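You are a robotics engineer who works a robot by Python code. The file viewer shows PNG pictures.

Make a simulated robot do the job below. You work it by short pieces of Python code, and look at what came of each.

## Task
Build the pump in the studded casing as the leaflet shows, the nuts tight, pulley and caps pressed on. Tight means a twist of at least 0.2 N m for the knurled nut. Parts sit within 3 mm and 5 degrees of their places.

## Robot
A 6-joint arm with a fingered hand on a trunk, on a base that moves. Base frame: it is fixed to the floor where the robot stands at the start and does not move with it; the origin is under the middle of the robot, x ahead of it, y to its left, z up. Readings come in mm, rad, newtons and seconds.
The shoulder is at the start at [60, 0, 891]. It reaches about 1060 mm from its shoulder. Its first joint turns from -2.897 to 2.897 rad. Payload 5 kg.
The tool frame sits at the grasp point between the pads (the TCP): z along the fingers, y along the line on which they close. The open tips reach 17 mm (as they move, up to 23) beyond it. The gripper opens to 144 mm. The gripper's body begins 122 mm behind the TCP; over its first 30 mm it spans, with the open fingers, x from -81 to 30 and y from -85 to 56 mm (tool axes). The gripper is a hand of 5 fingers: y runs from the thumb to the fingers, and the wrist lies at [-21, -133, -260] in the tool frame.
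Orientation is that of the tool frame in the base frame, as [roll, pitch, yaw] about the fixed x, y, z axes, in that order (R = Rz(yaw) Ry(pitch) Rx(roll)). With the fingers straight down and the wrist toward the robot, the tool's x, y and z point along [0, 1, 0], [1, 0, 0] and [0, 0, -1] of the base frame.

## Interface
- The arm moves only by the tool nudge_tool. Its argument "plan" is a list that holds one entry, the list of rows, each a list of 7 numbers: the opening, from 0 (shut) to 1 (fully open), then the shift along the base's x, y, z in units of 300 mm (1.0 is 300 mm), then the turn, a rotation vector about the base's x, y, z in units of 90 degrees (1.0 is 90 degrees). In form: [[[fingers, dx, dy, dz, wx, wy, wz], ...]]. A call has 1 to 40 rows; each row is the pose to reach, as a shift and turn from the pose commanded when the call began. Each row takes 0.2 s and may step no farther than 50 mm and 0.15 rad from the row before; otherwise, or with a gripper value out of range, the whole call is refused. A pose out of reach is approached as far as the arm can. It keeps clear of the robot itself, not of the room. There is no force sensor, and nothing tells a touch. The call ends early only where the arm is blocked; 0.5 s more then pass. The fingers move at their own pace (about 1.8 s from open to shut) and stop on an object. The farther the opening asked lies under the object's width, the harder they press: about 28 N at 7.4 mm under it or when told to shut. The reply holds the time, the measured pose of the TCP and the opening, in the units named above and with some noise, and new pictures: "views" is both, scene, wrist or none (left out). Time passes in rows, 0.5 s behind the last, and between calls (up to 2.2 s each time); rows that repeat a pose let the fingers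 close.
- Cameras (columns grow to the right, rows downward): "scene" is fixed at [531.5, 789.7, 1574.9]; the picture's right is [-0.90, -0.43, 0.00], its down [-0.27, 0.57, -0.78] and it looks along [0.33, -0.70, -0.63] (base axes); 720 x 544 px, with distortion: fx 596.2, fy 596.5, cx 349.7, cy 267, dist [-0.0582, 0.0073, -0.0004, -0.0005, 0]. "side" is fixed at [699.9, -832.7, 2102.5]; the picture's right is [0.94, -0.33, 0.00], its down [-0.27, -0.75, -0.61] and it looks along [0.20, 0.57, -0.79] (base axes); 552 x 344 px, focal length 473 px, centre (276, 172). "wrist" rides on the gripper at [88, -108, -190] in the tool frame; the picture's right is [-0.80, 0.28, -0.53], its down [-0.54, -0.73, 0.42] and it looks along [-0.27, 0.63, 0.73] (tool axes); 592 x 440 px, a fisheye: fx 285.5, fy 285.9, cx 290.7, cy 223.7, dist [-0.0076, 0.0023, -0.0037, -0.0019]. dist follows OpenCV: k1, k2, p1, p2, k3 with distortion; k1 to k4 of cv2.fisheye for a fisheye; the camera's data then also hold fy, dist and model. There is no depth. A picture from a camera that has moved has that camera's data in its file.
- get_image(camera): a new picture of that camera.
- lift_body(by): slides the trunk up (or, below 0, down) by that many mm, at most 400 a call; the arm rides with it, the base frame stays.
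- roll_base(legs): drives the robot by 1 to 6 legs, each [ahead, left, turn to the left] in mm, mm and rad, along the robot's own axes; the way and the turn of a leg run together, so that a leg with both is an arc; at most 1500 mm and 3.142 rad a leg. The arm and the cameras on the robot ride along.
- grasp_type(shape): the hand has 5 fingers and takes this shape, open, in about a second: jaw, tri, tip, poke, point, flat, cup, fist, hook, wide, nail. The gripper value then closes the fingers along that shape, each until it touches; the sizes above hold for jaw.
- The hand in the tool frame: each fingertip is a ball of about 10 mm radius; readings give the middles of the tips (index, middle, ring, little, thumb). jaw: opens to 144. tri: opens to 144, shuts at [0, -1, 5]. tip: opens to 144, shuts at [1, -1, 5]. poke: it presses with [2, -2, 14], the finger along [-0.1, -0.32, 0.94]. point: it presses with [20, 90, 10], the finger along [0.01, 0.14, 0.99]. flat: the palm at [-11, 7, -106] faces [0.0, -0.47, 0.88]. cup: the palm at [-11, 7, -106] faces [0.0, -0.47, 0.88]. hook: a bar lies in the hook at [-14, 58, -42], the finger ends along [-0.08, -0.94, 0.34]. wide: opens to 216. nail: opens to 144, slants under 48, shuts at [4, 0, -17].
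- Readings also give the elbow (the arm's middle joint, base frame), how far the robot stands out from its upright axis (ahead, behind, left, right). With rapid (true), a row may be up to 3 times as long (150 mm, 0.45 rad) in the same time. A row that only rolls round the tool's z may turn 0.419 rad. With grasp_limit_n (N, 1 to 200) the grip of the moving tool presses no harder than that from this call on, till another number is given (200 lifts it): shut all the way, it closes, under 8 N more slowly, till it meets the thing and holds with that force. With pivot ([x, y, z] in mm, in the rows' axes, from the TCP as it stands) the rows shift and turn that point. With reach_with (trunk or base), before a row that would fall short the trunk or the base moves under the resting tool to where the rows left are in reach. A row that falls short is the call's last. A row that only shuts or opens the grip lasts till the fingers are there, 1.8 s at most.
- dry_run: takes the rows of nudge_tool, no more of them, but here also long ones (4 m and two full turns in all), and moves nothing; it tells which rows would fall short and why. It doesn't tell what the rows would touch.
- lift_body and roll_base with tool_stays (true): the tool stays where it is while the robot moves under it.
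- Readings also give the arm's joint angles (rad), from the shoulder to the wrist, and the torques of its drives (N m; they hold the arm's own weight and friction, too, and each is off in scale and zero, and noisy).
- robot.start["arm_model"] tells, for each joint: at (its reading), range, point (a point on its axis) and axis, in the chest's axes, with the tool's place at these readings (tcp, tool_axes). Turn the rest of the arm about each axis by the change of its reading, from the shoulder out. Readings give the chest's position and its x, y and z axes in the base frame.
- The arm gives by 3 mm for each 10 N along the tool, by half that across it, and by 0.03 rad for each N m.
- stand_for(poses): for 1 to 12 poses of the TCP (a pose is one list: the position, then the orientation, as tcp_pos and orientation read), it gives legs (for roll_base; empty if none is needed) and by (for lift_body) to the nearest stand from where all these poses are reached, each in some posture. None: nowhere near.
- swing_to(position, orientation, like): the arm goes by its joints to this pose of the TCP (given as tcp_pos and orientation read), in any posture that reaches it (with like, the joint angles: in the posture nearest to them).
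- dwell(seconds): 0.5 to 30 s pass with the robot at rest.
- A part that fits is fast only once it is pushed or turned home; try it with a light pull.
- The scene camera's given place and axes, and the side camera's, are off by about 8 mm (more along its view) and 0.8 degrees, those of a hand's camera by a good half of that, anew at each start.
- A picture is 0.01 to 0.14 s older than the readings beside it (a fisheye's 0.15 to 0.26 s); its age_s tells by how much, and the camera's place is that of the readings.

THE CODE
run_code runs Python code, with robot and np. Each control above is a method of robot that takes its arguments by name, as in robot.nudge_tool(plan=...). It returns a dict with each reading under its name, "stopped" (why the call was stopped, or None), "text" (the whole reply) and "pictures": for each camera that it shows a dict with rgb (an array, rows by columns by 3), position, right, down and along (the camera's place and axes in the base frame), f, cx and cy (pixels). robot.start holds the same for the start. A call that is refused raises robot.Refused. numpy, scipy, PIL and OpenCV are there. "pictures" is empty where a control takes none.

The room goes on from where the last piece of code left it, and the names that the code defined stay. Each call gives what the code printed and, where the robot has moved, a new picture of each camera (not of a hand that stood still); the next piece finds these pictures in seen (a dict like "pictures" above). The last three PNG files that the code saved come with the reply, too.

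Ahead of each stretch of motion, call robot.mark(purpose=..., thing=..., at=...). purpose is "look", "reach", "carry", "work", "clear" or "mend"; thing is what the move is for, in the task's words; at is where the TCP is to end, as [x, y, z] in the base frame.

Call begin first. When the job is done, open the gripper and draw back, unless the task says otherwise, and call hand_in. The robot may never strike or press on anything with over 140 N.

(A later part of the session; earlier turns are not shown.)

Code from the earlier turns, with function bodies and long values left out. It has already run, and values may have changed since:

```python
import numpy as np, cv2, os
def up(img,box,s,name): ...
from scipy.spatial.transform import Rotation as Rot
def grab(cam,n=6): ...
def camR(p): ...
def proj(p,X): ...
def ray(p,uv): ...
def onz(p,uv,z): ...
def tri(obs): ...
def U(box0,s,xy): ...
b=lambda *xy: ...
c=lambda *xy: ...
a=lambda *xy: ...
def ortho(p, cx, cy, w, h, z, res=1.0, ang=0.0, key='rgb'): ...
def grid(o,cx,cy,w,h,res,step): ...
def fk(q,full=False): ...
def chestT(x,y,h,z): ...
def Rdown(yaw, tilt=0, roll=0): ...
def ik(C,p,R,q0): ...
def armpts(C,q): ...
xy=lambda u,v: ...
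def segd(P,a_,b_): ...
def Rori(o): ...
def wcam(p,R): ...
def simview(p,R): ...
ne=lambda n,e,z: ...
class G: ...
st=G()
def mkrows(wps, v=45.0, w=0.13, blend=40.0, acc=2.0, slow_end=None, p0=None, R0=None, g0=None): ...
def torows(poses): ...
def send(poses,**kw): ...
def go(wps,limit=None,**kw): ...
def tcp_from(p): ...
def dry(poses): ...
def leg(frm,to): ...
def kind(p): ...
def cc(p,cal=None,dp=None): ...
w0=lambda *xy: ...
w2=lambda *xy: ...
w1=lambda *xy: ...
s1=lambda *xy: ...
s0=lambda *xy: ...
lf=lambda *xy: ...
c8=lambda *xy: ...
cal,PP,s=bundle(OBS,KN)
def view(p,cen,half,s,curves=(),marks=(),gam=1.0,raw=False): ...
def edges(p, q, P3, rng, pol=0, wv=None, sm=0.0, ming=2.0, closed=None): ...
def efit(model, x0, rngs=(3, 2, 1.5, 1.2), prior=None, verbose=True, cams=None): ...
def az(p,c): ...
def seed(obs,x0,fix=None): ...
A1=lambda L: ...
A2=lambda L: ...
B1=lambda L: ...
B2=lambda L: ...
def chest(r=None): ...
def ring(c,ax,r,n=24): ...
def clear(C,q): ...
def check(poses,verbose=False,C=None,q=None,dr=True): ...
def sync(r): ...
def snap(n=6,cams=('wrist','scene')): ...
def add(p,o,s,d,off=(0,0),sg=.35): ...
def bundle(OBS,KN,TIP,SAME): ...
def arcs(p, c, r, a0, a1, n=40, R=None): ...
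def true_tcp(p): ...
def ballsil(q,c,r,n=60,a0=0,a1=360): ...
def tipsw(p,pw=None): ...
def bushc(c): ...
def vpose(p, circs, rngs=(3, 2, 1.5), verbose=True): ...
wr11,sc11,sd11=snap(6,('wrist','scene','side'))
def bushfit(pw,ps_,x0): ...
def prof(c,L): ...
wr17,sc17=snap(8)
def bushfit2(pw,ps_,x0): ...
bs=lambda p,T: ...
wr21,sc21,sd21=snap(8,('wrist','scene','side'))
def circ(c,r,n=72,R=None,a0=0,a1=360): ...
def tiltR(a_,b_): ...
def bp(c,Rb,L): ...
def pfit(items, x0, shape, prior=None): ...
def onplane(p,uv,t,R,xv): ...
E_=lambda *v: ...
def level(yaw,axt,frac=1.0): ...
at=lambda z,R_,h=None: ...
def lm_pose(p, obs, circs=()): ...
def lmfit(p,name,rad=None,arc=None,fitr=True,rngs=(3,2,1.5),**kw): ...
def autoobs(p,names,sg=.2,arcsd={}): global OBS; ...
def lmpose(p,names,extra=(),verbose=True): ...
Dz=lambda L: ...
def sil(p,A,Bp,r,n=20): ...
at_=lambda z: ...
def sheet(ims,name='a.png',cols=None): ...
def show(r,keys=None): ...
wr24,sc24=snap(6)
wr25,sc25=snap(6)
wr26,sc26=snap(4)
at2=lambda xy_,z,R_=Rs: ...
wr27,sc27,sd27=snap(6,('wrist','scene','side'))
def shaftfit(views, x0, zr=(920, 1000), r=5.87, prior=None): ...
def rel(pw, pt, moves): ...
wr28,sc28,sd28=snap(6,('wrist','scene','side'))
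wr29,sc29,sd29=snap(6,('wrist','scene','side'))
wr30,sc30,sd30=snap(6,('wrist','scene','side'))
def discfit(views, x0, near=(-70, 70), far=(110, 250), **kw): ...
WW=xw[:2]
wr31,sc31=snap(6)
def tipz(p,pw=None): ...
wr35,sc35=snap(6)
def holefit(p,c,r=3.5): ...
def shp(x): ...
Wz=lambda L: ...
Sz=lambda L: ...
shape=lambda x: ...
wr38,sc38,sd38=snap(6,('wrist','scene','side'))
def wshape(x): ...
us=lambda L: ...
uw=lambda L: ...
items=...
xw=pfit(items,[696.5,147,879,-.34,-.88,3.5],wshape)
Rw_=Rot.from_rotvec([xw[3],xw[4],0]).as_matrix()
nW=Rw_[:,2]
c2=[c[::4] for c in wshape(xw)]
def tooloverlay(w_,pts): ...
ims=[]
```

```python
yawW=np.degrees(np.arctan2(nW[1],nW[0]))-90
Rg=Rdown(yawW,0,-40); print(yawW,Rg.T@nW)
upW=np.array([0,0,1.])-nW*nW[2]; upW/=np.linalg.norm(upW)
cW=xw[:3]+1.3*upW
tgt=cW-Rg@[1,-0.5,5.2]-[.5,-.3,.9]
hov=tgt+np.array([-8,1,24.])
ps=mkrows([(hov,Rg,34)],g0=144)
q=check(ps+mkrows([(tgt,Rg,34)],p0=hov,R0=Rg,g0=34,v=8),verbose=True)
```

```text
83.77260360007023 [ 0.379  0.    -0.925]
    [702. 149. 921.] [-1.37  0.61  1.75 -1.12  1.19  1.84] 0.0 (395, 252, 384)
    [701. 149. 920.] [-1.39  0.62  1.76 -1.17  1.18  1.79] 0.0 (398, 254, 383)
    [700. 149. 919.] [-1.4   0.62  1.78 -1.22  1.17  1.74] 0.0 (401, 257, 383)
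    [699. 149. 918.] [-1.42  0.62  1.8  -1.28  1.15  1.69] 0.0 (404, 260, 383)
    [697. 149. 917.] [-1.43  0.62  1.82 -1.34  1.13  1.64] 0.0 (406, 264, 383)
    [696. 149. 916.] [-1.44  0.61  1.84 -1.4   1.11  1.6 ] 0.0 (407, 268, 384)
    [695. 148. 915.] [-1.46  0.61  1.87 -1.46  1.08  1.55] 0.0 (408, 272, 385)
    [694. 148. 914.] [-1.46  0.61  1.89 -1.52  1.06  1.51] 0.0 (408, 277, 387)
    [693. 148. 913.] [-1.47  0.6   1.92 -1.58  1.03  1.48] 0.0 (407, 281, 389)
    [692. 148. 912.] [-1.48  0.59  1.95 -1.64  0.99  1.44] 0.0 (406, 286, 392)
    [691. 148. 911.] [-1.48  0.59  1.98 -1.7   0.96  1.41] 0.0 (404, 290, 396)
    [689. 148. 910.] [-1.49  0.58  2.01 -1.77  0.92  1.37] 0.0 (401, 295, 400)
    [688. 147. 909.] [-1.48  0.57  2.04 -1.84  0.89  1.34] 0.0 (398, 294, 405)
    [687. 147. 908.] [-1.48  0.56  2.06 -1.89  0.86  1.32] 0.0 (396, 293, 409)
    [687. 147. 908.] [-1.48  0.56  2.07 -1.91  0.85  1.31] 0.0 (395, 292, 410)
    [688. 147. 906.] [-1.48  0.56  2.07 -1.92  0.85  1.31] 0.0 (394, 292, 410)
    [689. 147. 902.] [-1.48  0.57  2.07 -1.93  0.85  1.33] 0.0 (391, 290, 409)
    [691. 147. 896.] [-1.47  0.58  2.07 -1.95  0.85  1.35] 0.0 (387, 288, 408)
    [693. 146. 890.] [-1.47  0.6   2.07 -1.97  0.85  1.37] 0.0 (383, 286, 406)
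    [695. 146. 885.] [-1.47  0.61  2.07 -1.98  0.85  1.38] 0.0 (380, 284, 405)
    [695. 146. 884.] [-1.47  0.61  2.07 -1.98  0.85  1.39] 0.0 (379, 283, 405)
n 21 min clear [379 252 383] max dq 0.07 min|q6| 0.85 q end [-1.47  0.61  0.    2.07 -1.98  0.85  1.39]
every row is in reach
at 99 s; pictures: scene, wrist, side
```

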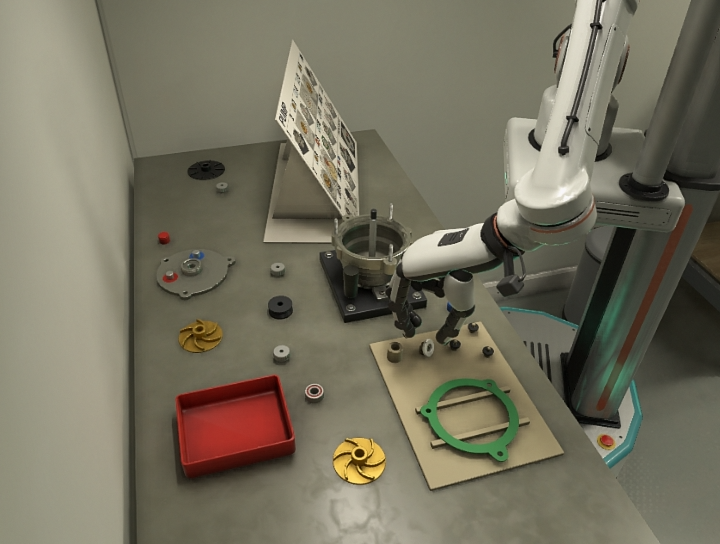

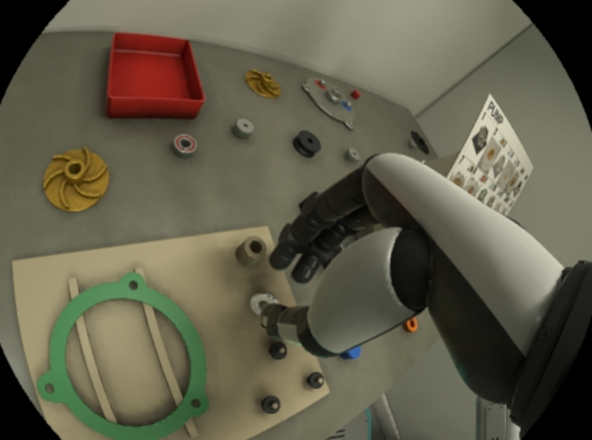

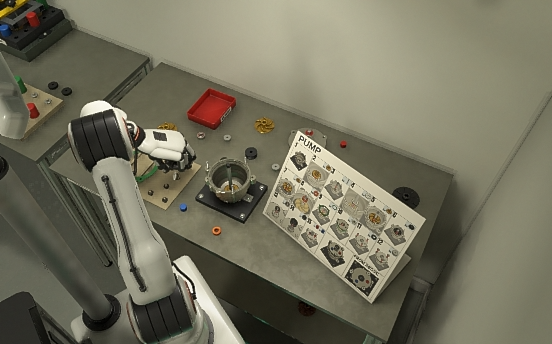

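```python
robot.mark(purpose='mend',thing='white washer',at=tgt.round(0).tolist())
r=robot.grasp_type(shape='tip'); show(r); st.gap=144
ps=mkrows([(hov,Rg,34)])
ps=[(p,R,max(34,144-14*(i+1))) for i,(p,R,g) in enumerate(ps)]
r=send(ps,grasp_limit_n=12)
wr39,sc39,sd39=snap(6,('wrist','scene','side'))
T=tipz(wr39)
c2=[c[::4] for c in wshape(xw)]
sheet([view(wr39,xw[:3],55,8,c2,marks=[T[0],T[4]],gam=.8),view(sc39,xw[:3],35,12,c2,marks=[T[0],T[4]],gam=.8)],'a.png',2)
```

```text
t 99.6 tcp [702.0, 149.0, 922.1] yaw -2.2 gap 136.0 q [-1.36  0.61  1.75 -1.11  1.19  1.85] tq [ -0.4 -19.4 -15.5  -1.5   0.4  -0. ] chest 1180.1 tips [0.7, 81.1, 3.5] [-13.0, -5.7, -64.5] [-0.4, -81.2, 2.8]
t 103.3 tcp [688.3, 147.1, 908.0] yaw 83.6 gap 32.7 q [-1.48  0.56  2.07 -1.91  0.85  1.31] tq [  0.5 -18.6 -14.6  -0.9   1.    0.1] chest 1180.1 tips [-0.5, 26.7, 5.7] [-12.2, -5.7, -65.9] [-0.2, -28.1, 3.7]
  rows 15 err [ 1.2 -0.1  0.2] [-0.001 -0.003 -0.002]
  cam-tcp err [-0.32  1.4   1.9 ] [-0.001  0.     0.002]
tips [[693.6, 174.7, 905.6], [653.3, 146.5, 968.1], [686.3, 120.4, 907.1]]
at 103 s; pictures: scene, wrist, side, a.png
```

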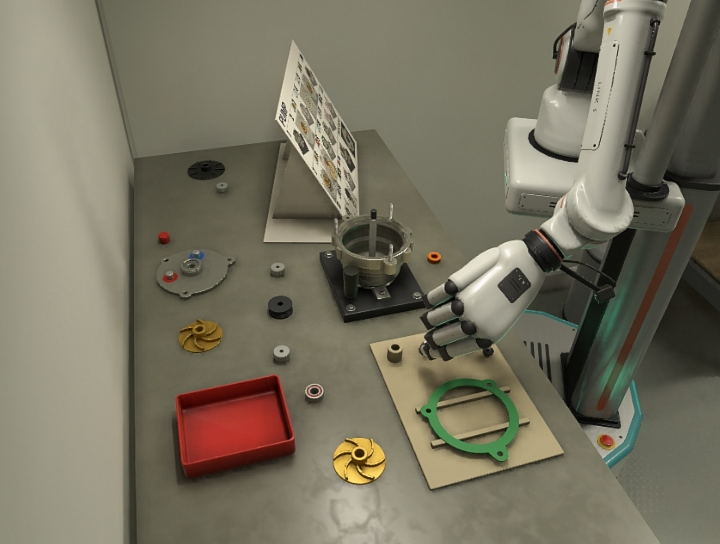

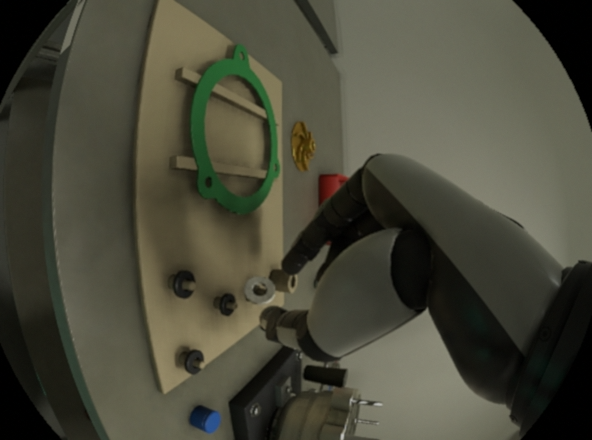

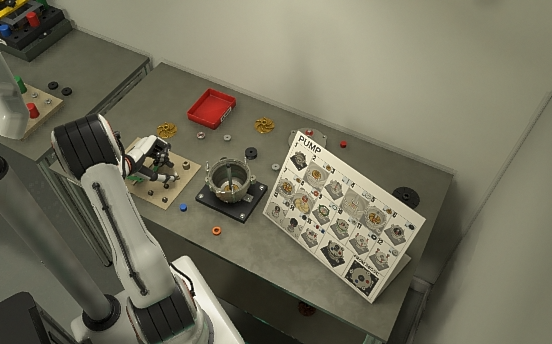

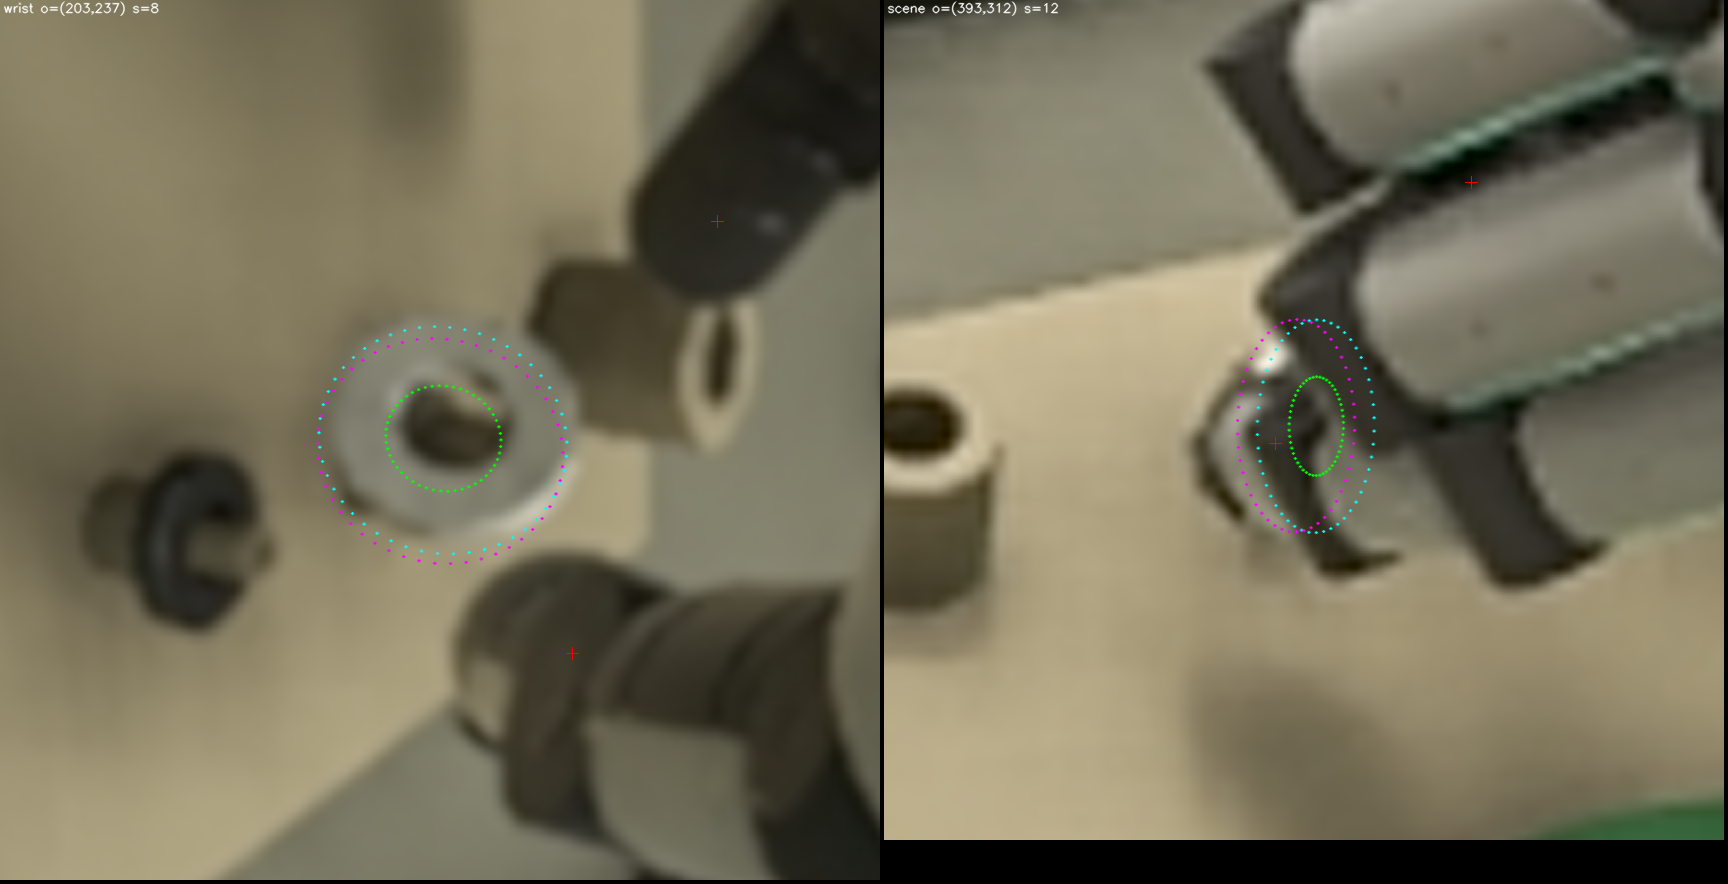

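```python
def setpose(p,t,R):
    t0,R0=tcp_from(p); p['dp']=np.r_[t-t0,Rot.from_matrix(R@R0.T).as_rotvec()*1000]
setpose(wr39,st.p+[.6,0,.9],st.R)
cvs=[circ([741.45,178.3,887],11,40),circ([741.45,178.3,866],11,40),circ([695.0,22.4,875.8],10.5,40),circ([661.7,117.1,877.8],9,30),circ([646.6,66.15,877.8],9,30),circ([609.3,108.1,877.8],9,30)]+c2
marks=[PP[k] for k in('boardc1','boardc2','boardc3','bolt2','bolt3','stud1','stud2','stud3','imp1','bear')]
sheet([view(wr39,(250,345),(140,95),6.5,cvs,marks,gam=.8)],'a.png')
sheet([view(wr39,(250,125),(110,100),8,cvs,marks,gam=.8)],'b.png')
```

```text
at 103 s; pictures: a.png, b.png
```

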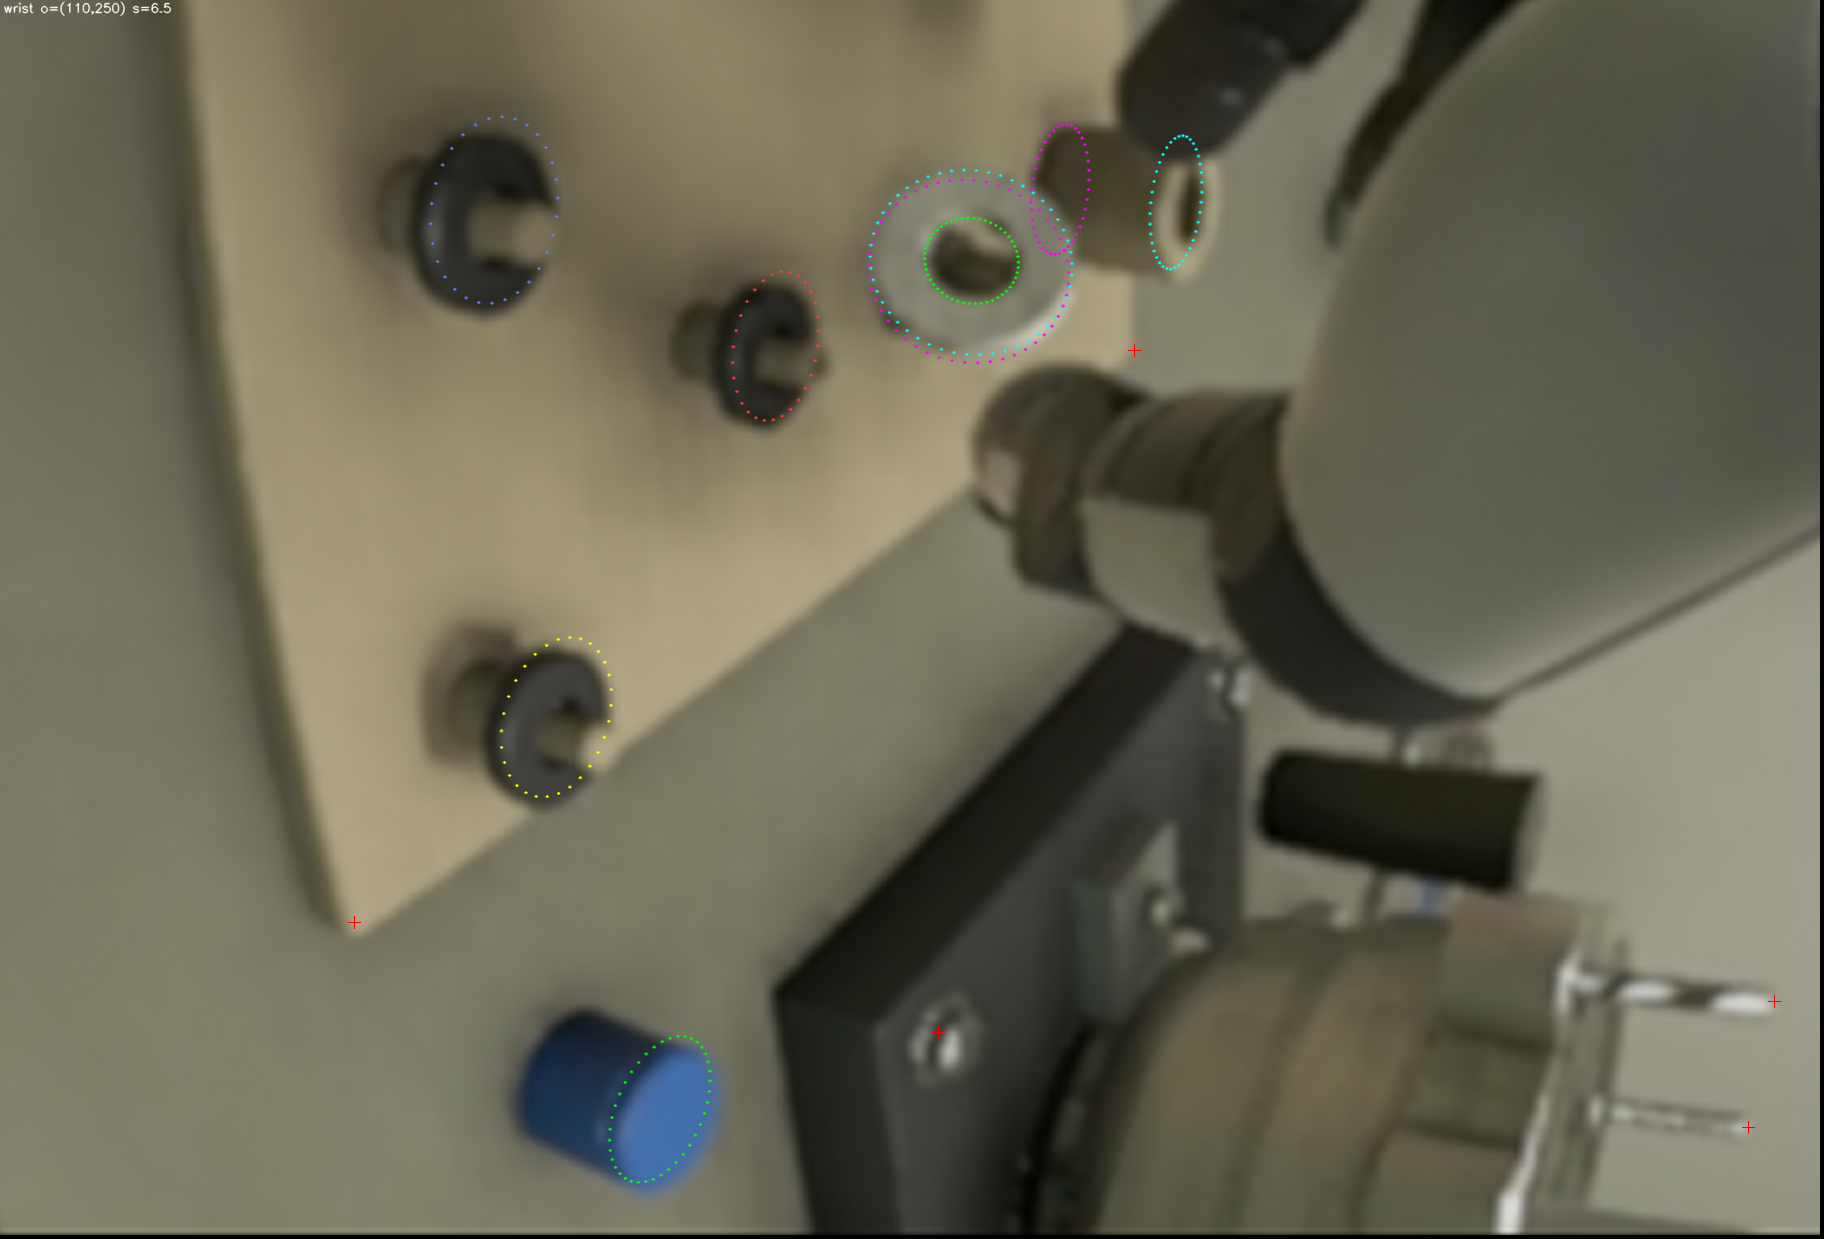

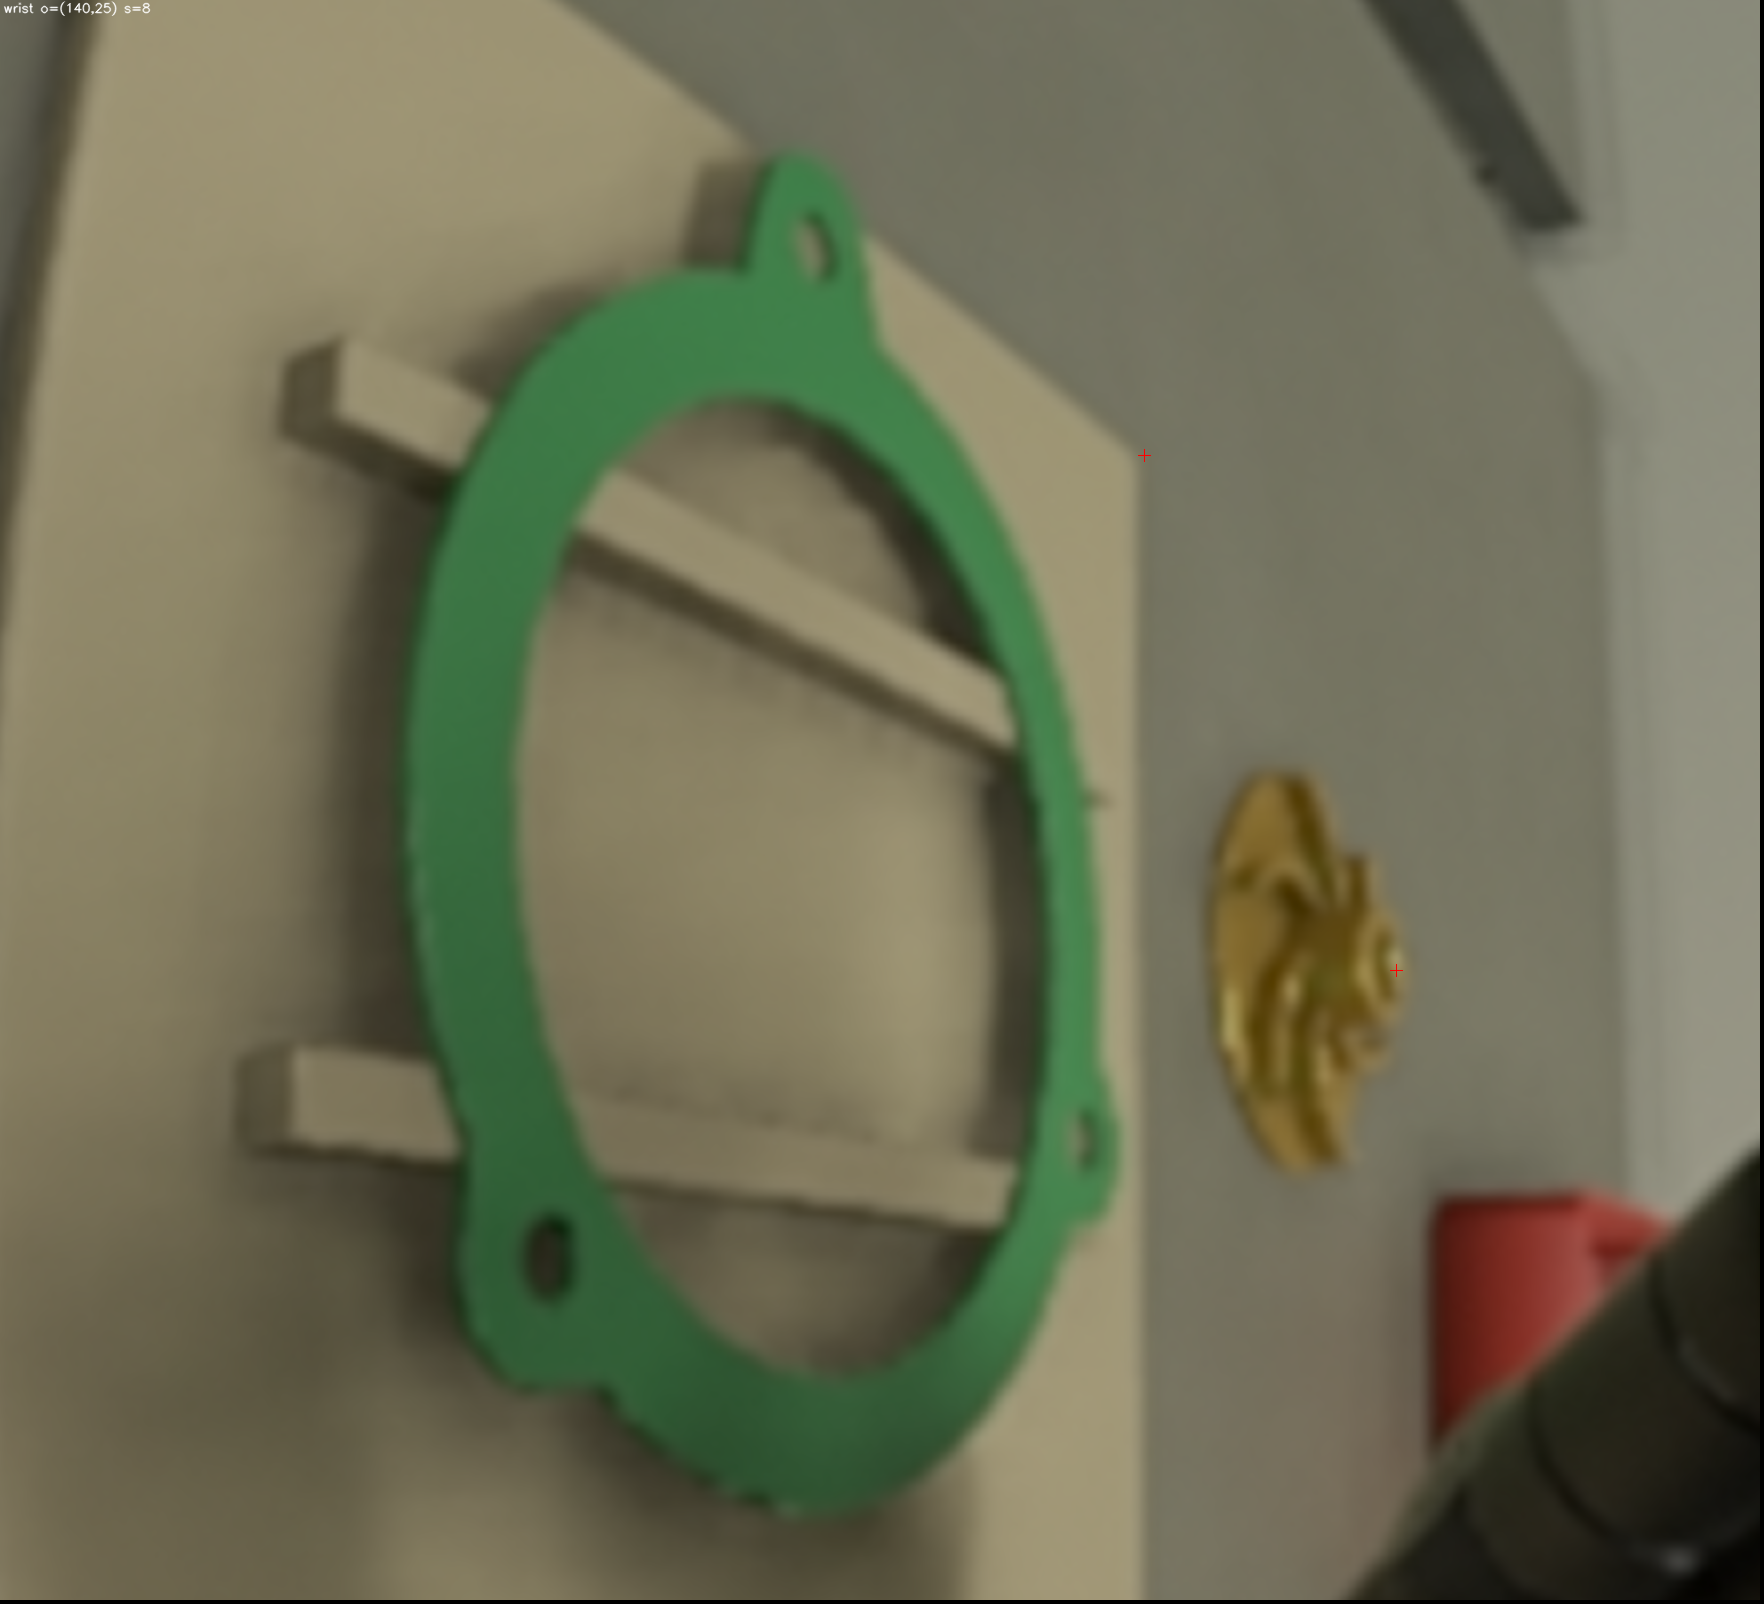

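```python
u9=lambda q:U((110,250),6.5,q); u9b=lambda q:U((140,25),8,q)
PP['bluetop']=np.array([695.0,22.42,875.8]); PP['holder']=np.array([741.45,178.3,887])
obs=[('boardc2',u9((355,938))),('bluetop',u9((668,1118))),('bolt2',u9((945,1042))),('stud2',u9((1773,1003))),('stud3',u9((1748,1128))),('boardc3',None),('imp1',u9b((1385,968)))]
obs=[o for o in obs if o[1] is not None]
lmpose(wr39,[],extra=obs)
sheet([view(wr39,xw[:3],24,18,gam=.9),view(sd39,xw[:3],12,36,gam=.9)],'a.png')
```

```text
dp [ 0.4  -0.16 -0.62  6.48 -0.34 -6.38] res [ 0.2 -0.  -0.6  0.3 -0.8 -0.5  0.1  0.1  0.1 -0.2  0.1  0.7] true-cmd [0.08 1.24 1.28]
at 103 s; pictures: a.png
```

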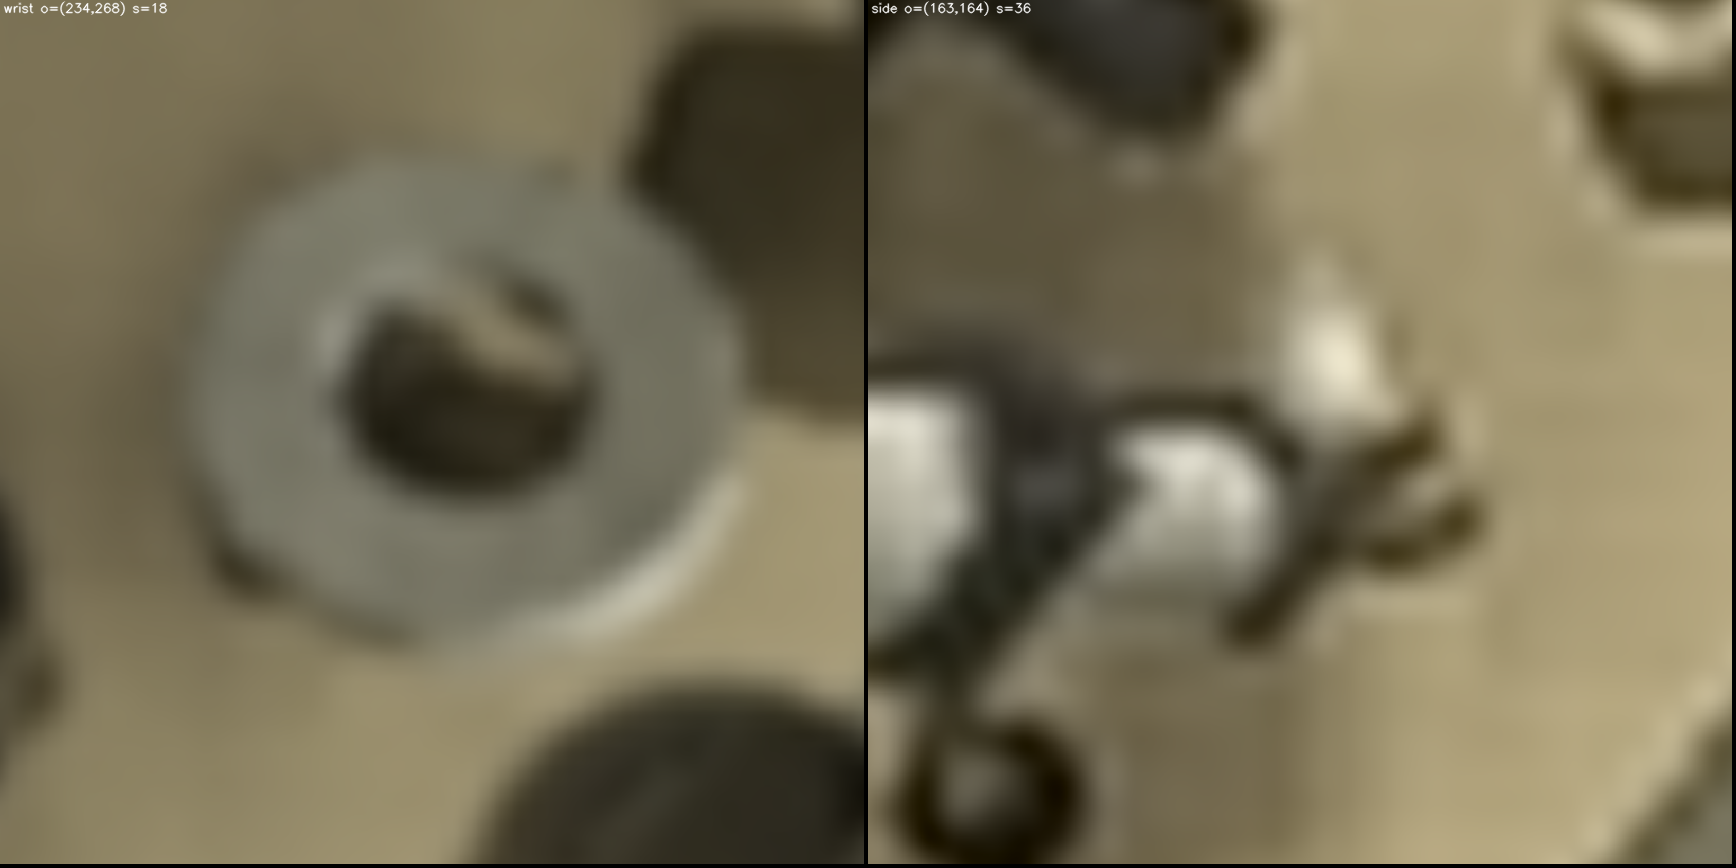

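```python
wr40,sc40,sd40=snap(6,('wrist','scene','side'))
sheet([view(wr39,(258,292),24,18,gam=.9),view(wr40,(258,292),24,18,gam=.9),view(sd38,(175,176),12,36,gam=.9),view(sd40,(175,176),12,36,gam=.9)],'a.png',2)
```

```text
cam-tcp err [-0.32  1.4   1.9 ] [-0.001  0.     0.002]
at 103 s; pictures: a.png
```

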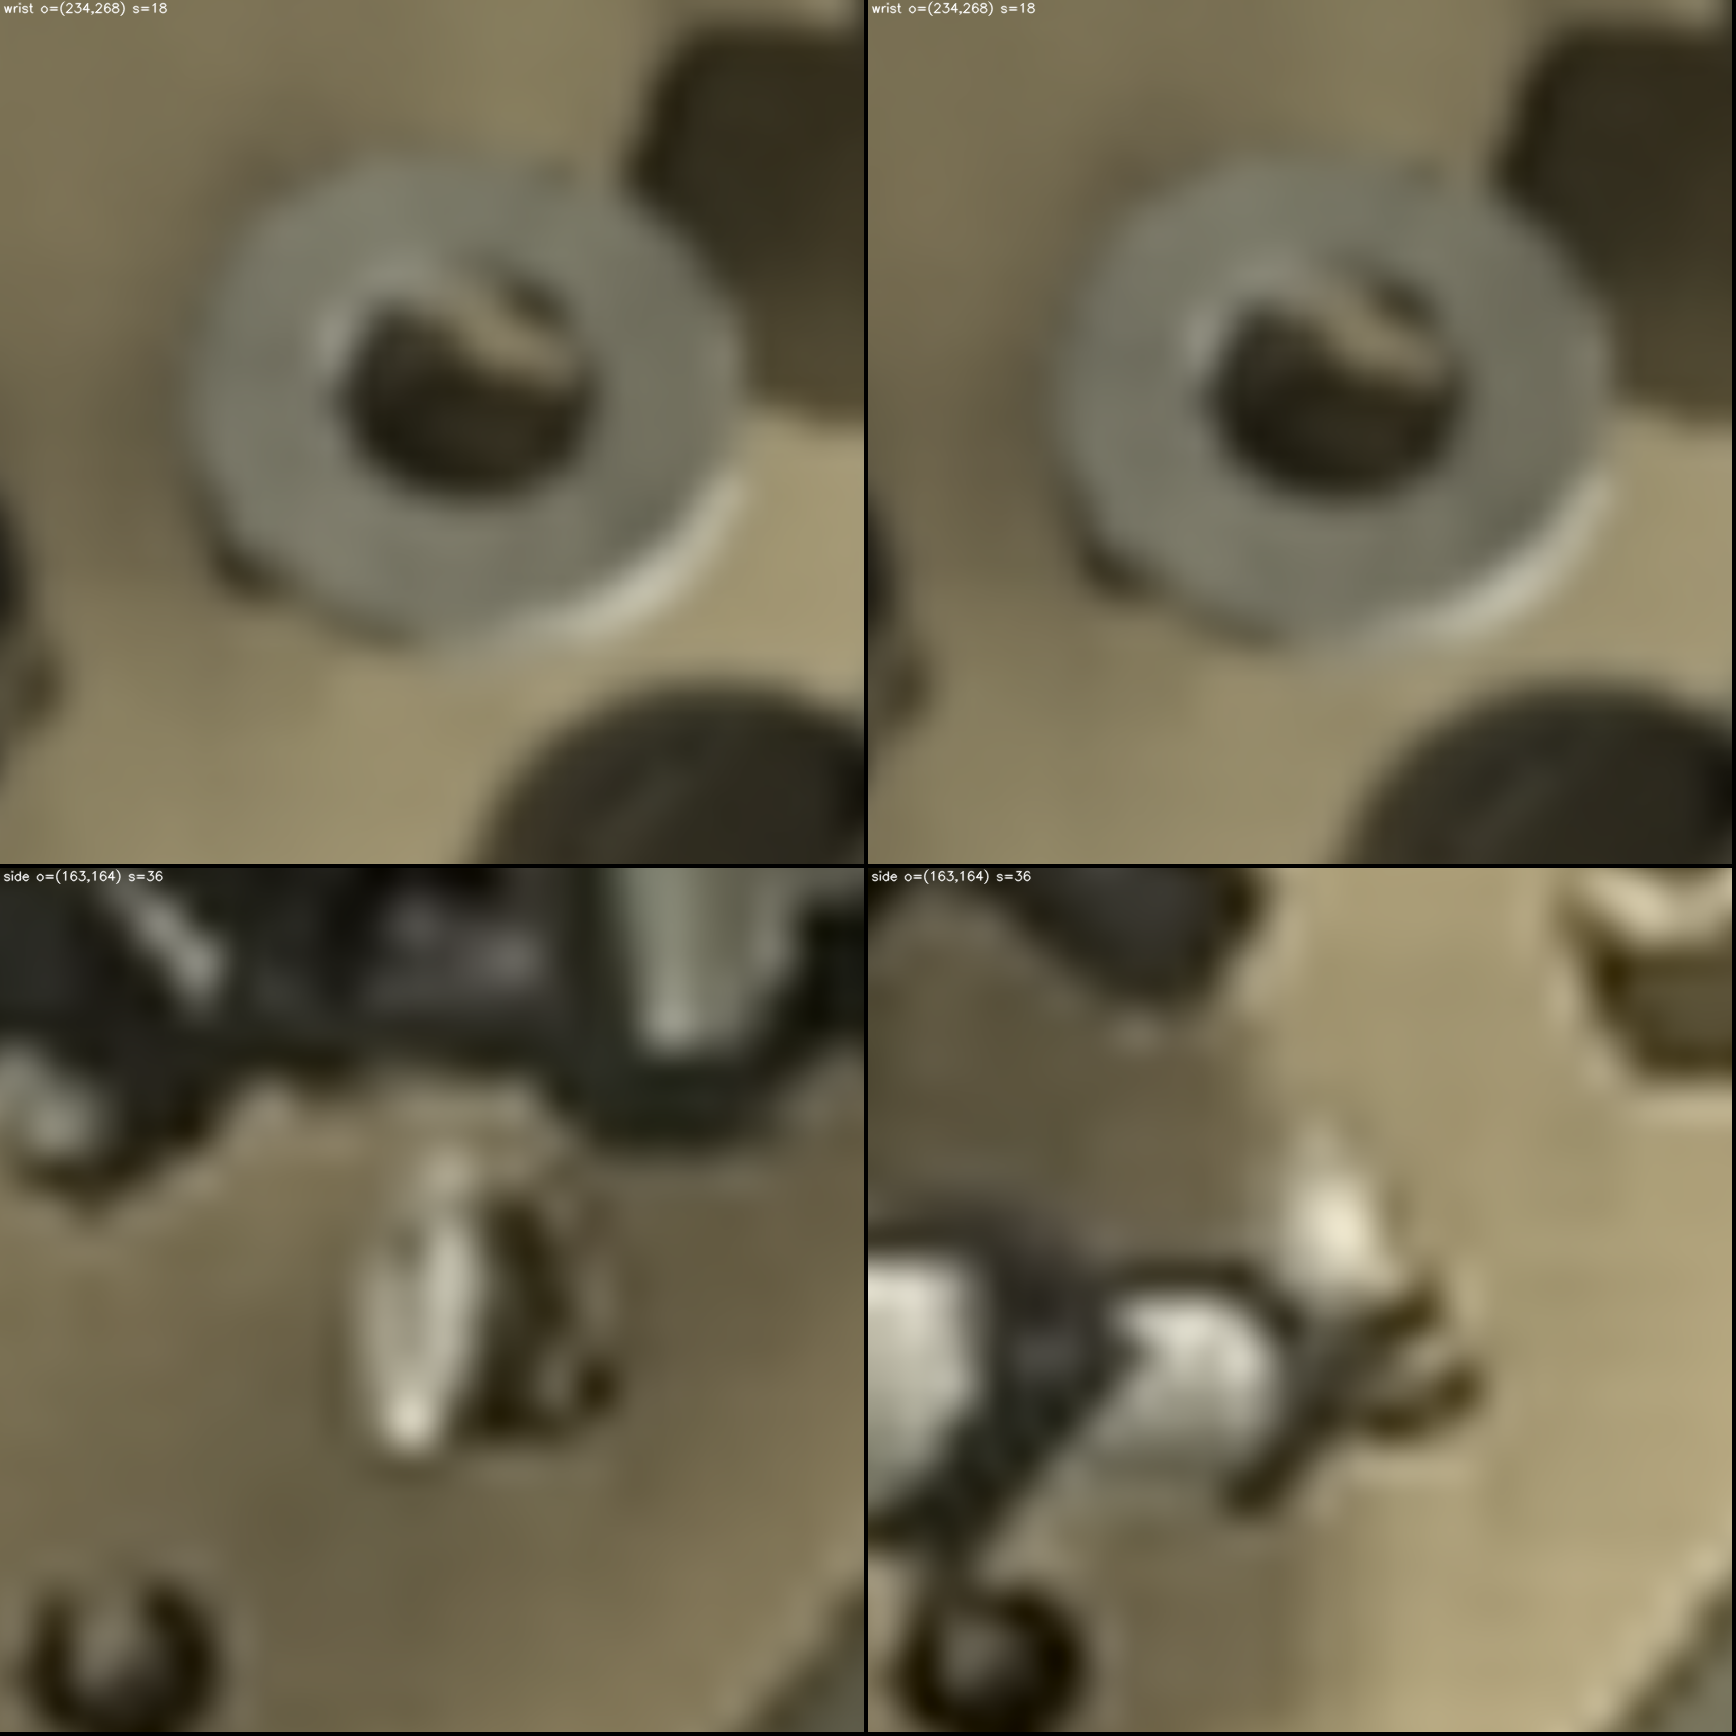

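```python
u0=lambda L:[U((234,268),18,q) for q in L]
items=[(wr40,0,u0([(188,400),(440,152),(260,215),(660,215),(745,380),(660,550),(570,605)])),(wr40,1,u0([(705,565),(610,635),(450,660),(235,590)])),(wr40,2,u0([(470,508),(598,390),(370,470),(430,248),(318,350),(550,275)]))]
def fitW(p,items,x0):
    def sh(x):
        a=np.hypot(x[2],x[3]); return wshape(np.r_[x[0],x[1],866+14*np.sin(a)+1.55*np.cos(a),x[2],x[3],3.1])
    x=pfit(items,x0,sh,prior=np.array([1,5,.3,.08])); a=np.hypot(x[2],x[3]); x=np.r_[x[0],x[1],866+14*np.sin(a)+1.55*np.cos(a),x[2],x[3],3.1]
    n=Rot.from_rotvec([x[3],x[4],0]).as_matrix()[:,2]; t,R=true_tcp(p)
    print('  c',x[:3].round(2),'tilt',np.degrees(a).round(1),'az',np.degrees(np.arctan2(n[1],n[0])).round(1),'in tool',(R.T@(x[:3]-t)).round(2),'n tool',(R.T@n).round(3)); return x
for mode in range(3):
    if mode==0: wr40.pop('dp',None)
    if mode==1: wr40['dp']=wr39['dp']
    if mode==2: setpose(wr40,st.p+[.3,1.2,1.2],st.R)
    x2=fitW(wr40,items,[697.5,146,-.2,-1.05])
c2=[c[::4] for c in wshape(x2)]
sheet([view(wr40,(258,292),24,14,c2,gam=.9),view(sd40,(175,176),12,28,c2,gam=.9)],'a.png',2)
```

```text
pfit [697.25 147.6   -0.16  -1.22] res [-0.3 -0.5  0.2 -0.   0.2 -0.5 -0.5  0.9  0.5 -0.1  1.2  0.5  0.4  0.2  1.4  1.   1.1 -0.1  0.1  0.  -0.6]
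  c [697.25 147.6  879.72] tilt 70.6 az 172.7 in tool [11.2   0.12 29.77] n tool [ 0.51   0.019 -0.86 ]
pfit [696.57 147.12  -0.18  -1.22] res [-0.4 -0.4  0.2 -0.   0.1 -0.5 -0.5  0.8  0.5 -0.1  1.2  0.6  0.3  0.2  1.4  1.   1.1 -0.3  0.1  0.  -0.6]
  c [696.57 147.12 879.72] tilt 70.7 az 171.7 in tool [11.58 -0.43 28.63] n tool [ 0.51   0.033 -0.859]
pfit [696.65 146.91  -0.18  -1.22] res [-0.4 -0.4  0.2 -0.   0.1 -0.5 -0.5  0.8  0.5 -0.1  1.2  0.6  0.3  0.2  1.4  1.   1.1 -0.3  0.1  0.  -0.6]
  c [696.65 146.91 879.73] tilt 70.8 az 171.6 in tool [11.63 -0.51 28.47] n tool [ 0.512  0.036 -0.858]
at 103 s; pictures: a.png
```

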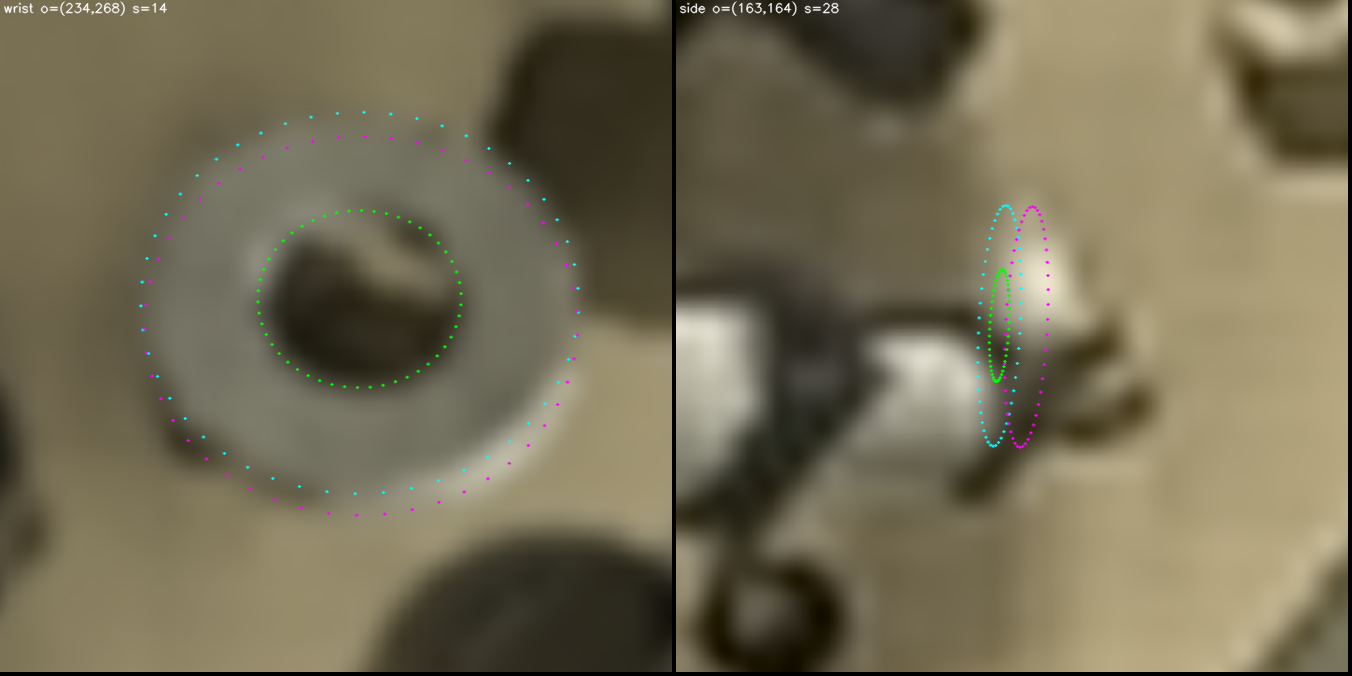

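```python
def wsh2(x):
    # x: cx,cy,cz,tilt,az,R,rh
    a,b=np.radians(x[3]),np.radians(x[4]); n=np.array([np.sin(a)*np.cos(b),np.sin(a)*np.sin(b),np.cos(a)])
    R=Rot.from_rotvec(np.array([-np.sin(b),np.cos(b),0])*a).as_matrix()
    return [circ(x[:3]+n*1.55,x[5],240,R),circ(x[:3]-n*1.55,x[5],240,R),circ(x[:3]+n*1.55,x[6],240,R),circ(x[:3]-n*1.55,x[6],240,R)]
items=[(wr40,0,u0([(188,400),(440,152),(260,215),(660,215),(745,380),(560,172),(350,165),(205,300),(715,290)])),(wr40,1,u0([(705,565),(610,635),(450,660),(235,590),(745,480),(340,640)])),(wr40,2,u0([(470,508),(598,390),(370,470),(560,480)])),(wr40,3,u0([(340,400),(385,305),(470,275)]))]
for az0 in (173,165,158,150):
    def sh(x):
        a=np.radians(x[2]); return wsh2(np.r_[x[0],x[1],866+x[3]*np.sin(a)+1.55*np.cos(a),x[2],az0,x[3],x[4]])
    x=pfit(items,[697.7,147,62,14,6.5],sh,prior=np.array([.7,5,3,.3,.3]))
    if az0==158: c2=[c[::5] for c in sh(x)]
sheet([view(wr40,(258,292),24,14,c2,gam=.9),view(sd40,(175,176),12,28,c2,gam=.9)],'a.png',2)
```

```text
pfit [697.75 147.14  65.57  14.01   6.7 ] res [-0.  -0.5  0.1  0.1 -0.1 -0.6 -0.1 -0.1 -0.1  0.4 -0.1 -0.5  1.3  0.5  0.  -0.1 -0.2  0.  -0.  -0.4  0.6  1.2  0.   0.   0.4  0.   0.2]
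pfit [697.42 147.    64.66  14.28   6.94] res [-0.1 -0.1 -0.1  0.6 -0.3 -0.   0.  -0.4  0.   0.1 -0.2 -0.2  1.4  0.3  0.4  0.2 -0.5  0.3 -0.1 -0.8  0.7  1.6 -0.1  0.   0.3  0.3  0.4]
pfit [697.14 146.95  62.68  14.62   7.14] res [-0.1  0.2 -0.5  1.1 -0.4  0.5 -0.1 -0.8  0.3 -0.2 -0.3  0.2  1.8  0.1  0.9  0.6 -0.7  0.8 -0.2 -1.1  0.6  1.9 -0.2 -0.   0.1  0.6  0.6]
pfit [696.7  146.8   60.11  15.13   7.26] res [ 0.3  0.5 -1.2  1.9 -0.2  1.2 -0.3 -1.3  0.9 -0.8 -0.6  0.5  2.4  0.1  1.5  1.1 -0.7  1.5 -0.2 -1.3  0.6  2.4 -0.4 -0.  -0.2  1.1  0.8]
at 103 s; pictures: a.png
```

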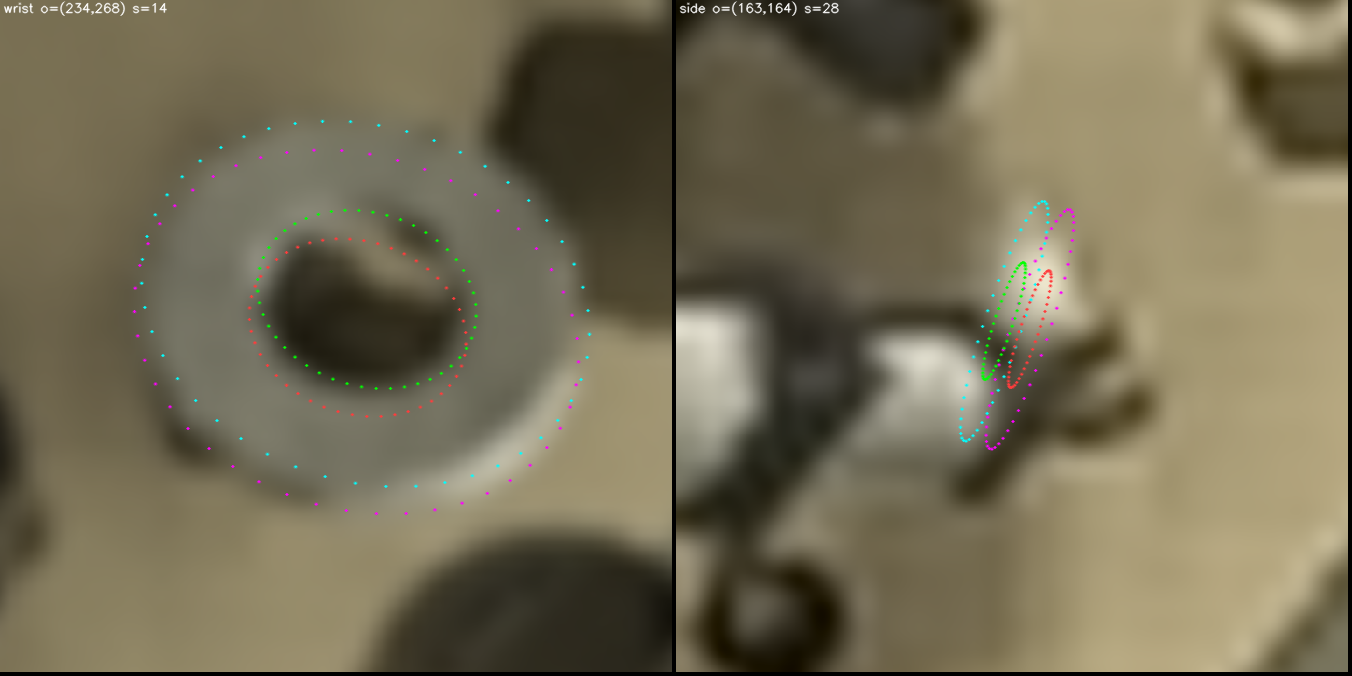

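```python
a,b=np.radians(65),np.radians(171); nW=np.array([np.sin(a)*np.cos(b),np.sin(a)*np.sin(b),np.cos(a)])
upW=np.array([0,0,1.])-nW*nW[2]; upW/=np.linalg.norm(upW)
cW=np.array([697.7,147.0,879.3])
Rg=Rdown(81.5,-1.2,-42)
tgt=cW+0.9*upW-Rg@[.2,0,5.3]-[.4,1.0,1.1]
robot.mark(purpose='mend',thing='white washer',at=tgt.round(0).tolist())
ps=mkrows([(tgt,Rg,34)],v=7); ps+=[ps[-1]]
r=send(ps)
wr41,sc41,sd41=snap(6,('wrist','scene','side'))
T=tipz(wr41)
c2=[c[::5] for c in wsh2(np.r_[cW,65,171,14,6.5])[:3]]
sheet([view(wr41,cW,50,9,c2,marks=[T[0],T[4]],gam=.7),view(sd41,cW,18,24,c2,marks=[T[0],T[4]],gam=.8)],'a.png',2)
```

```text
t 104.8 tcp [695.0, 146.1, 884.1] yaw 82.1 gap 32.7 q [-1.49  0.64  2.05 -1.98  0.92  1.37] tq [ -0.6 -18.2 -12.8  -1.    1.1   0.1] chest 1180.1 tips [-0.5, 26.7, 5.7] [-12.2, -5.7, -65.9] [-0.2, -28.1, 3.7]
  rows 7 err [ 0.7 -0.2  1. ] [ 0.005  0.    -0.004]
  cam-tcp err [0.09 0.31 1.19] [ 0.002  0.    -0.003]
tips [[702.2, 172.6, 880.8], [658.8, 144.8, 941.3], [693.1, 118.5, 881.2]]
at 105 s; pictures: scene, wrist, side, a.png
```

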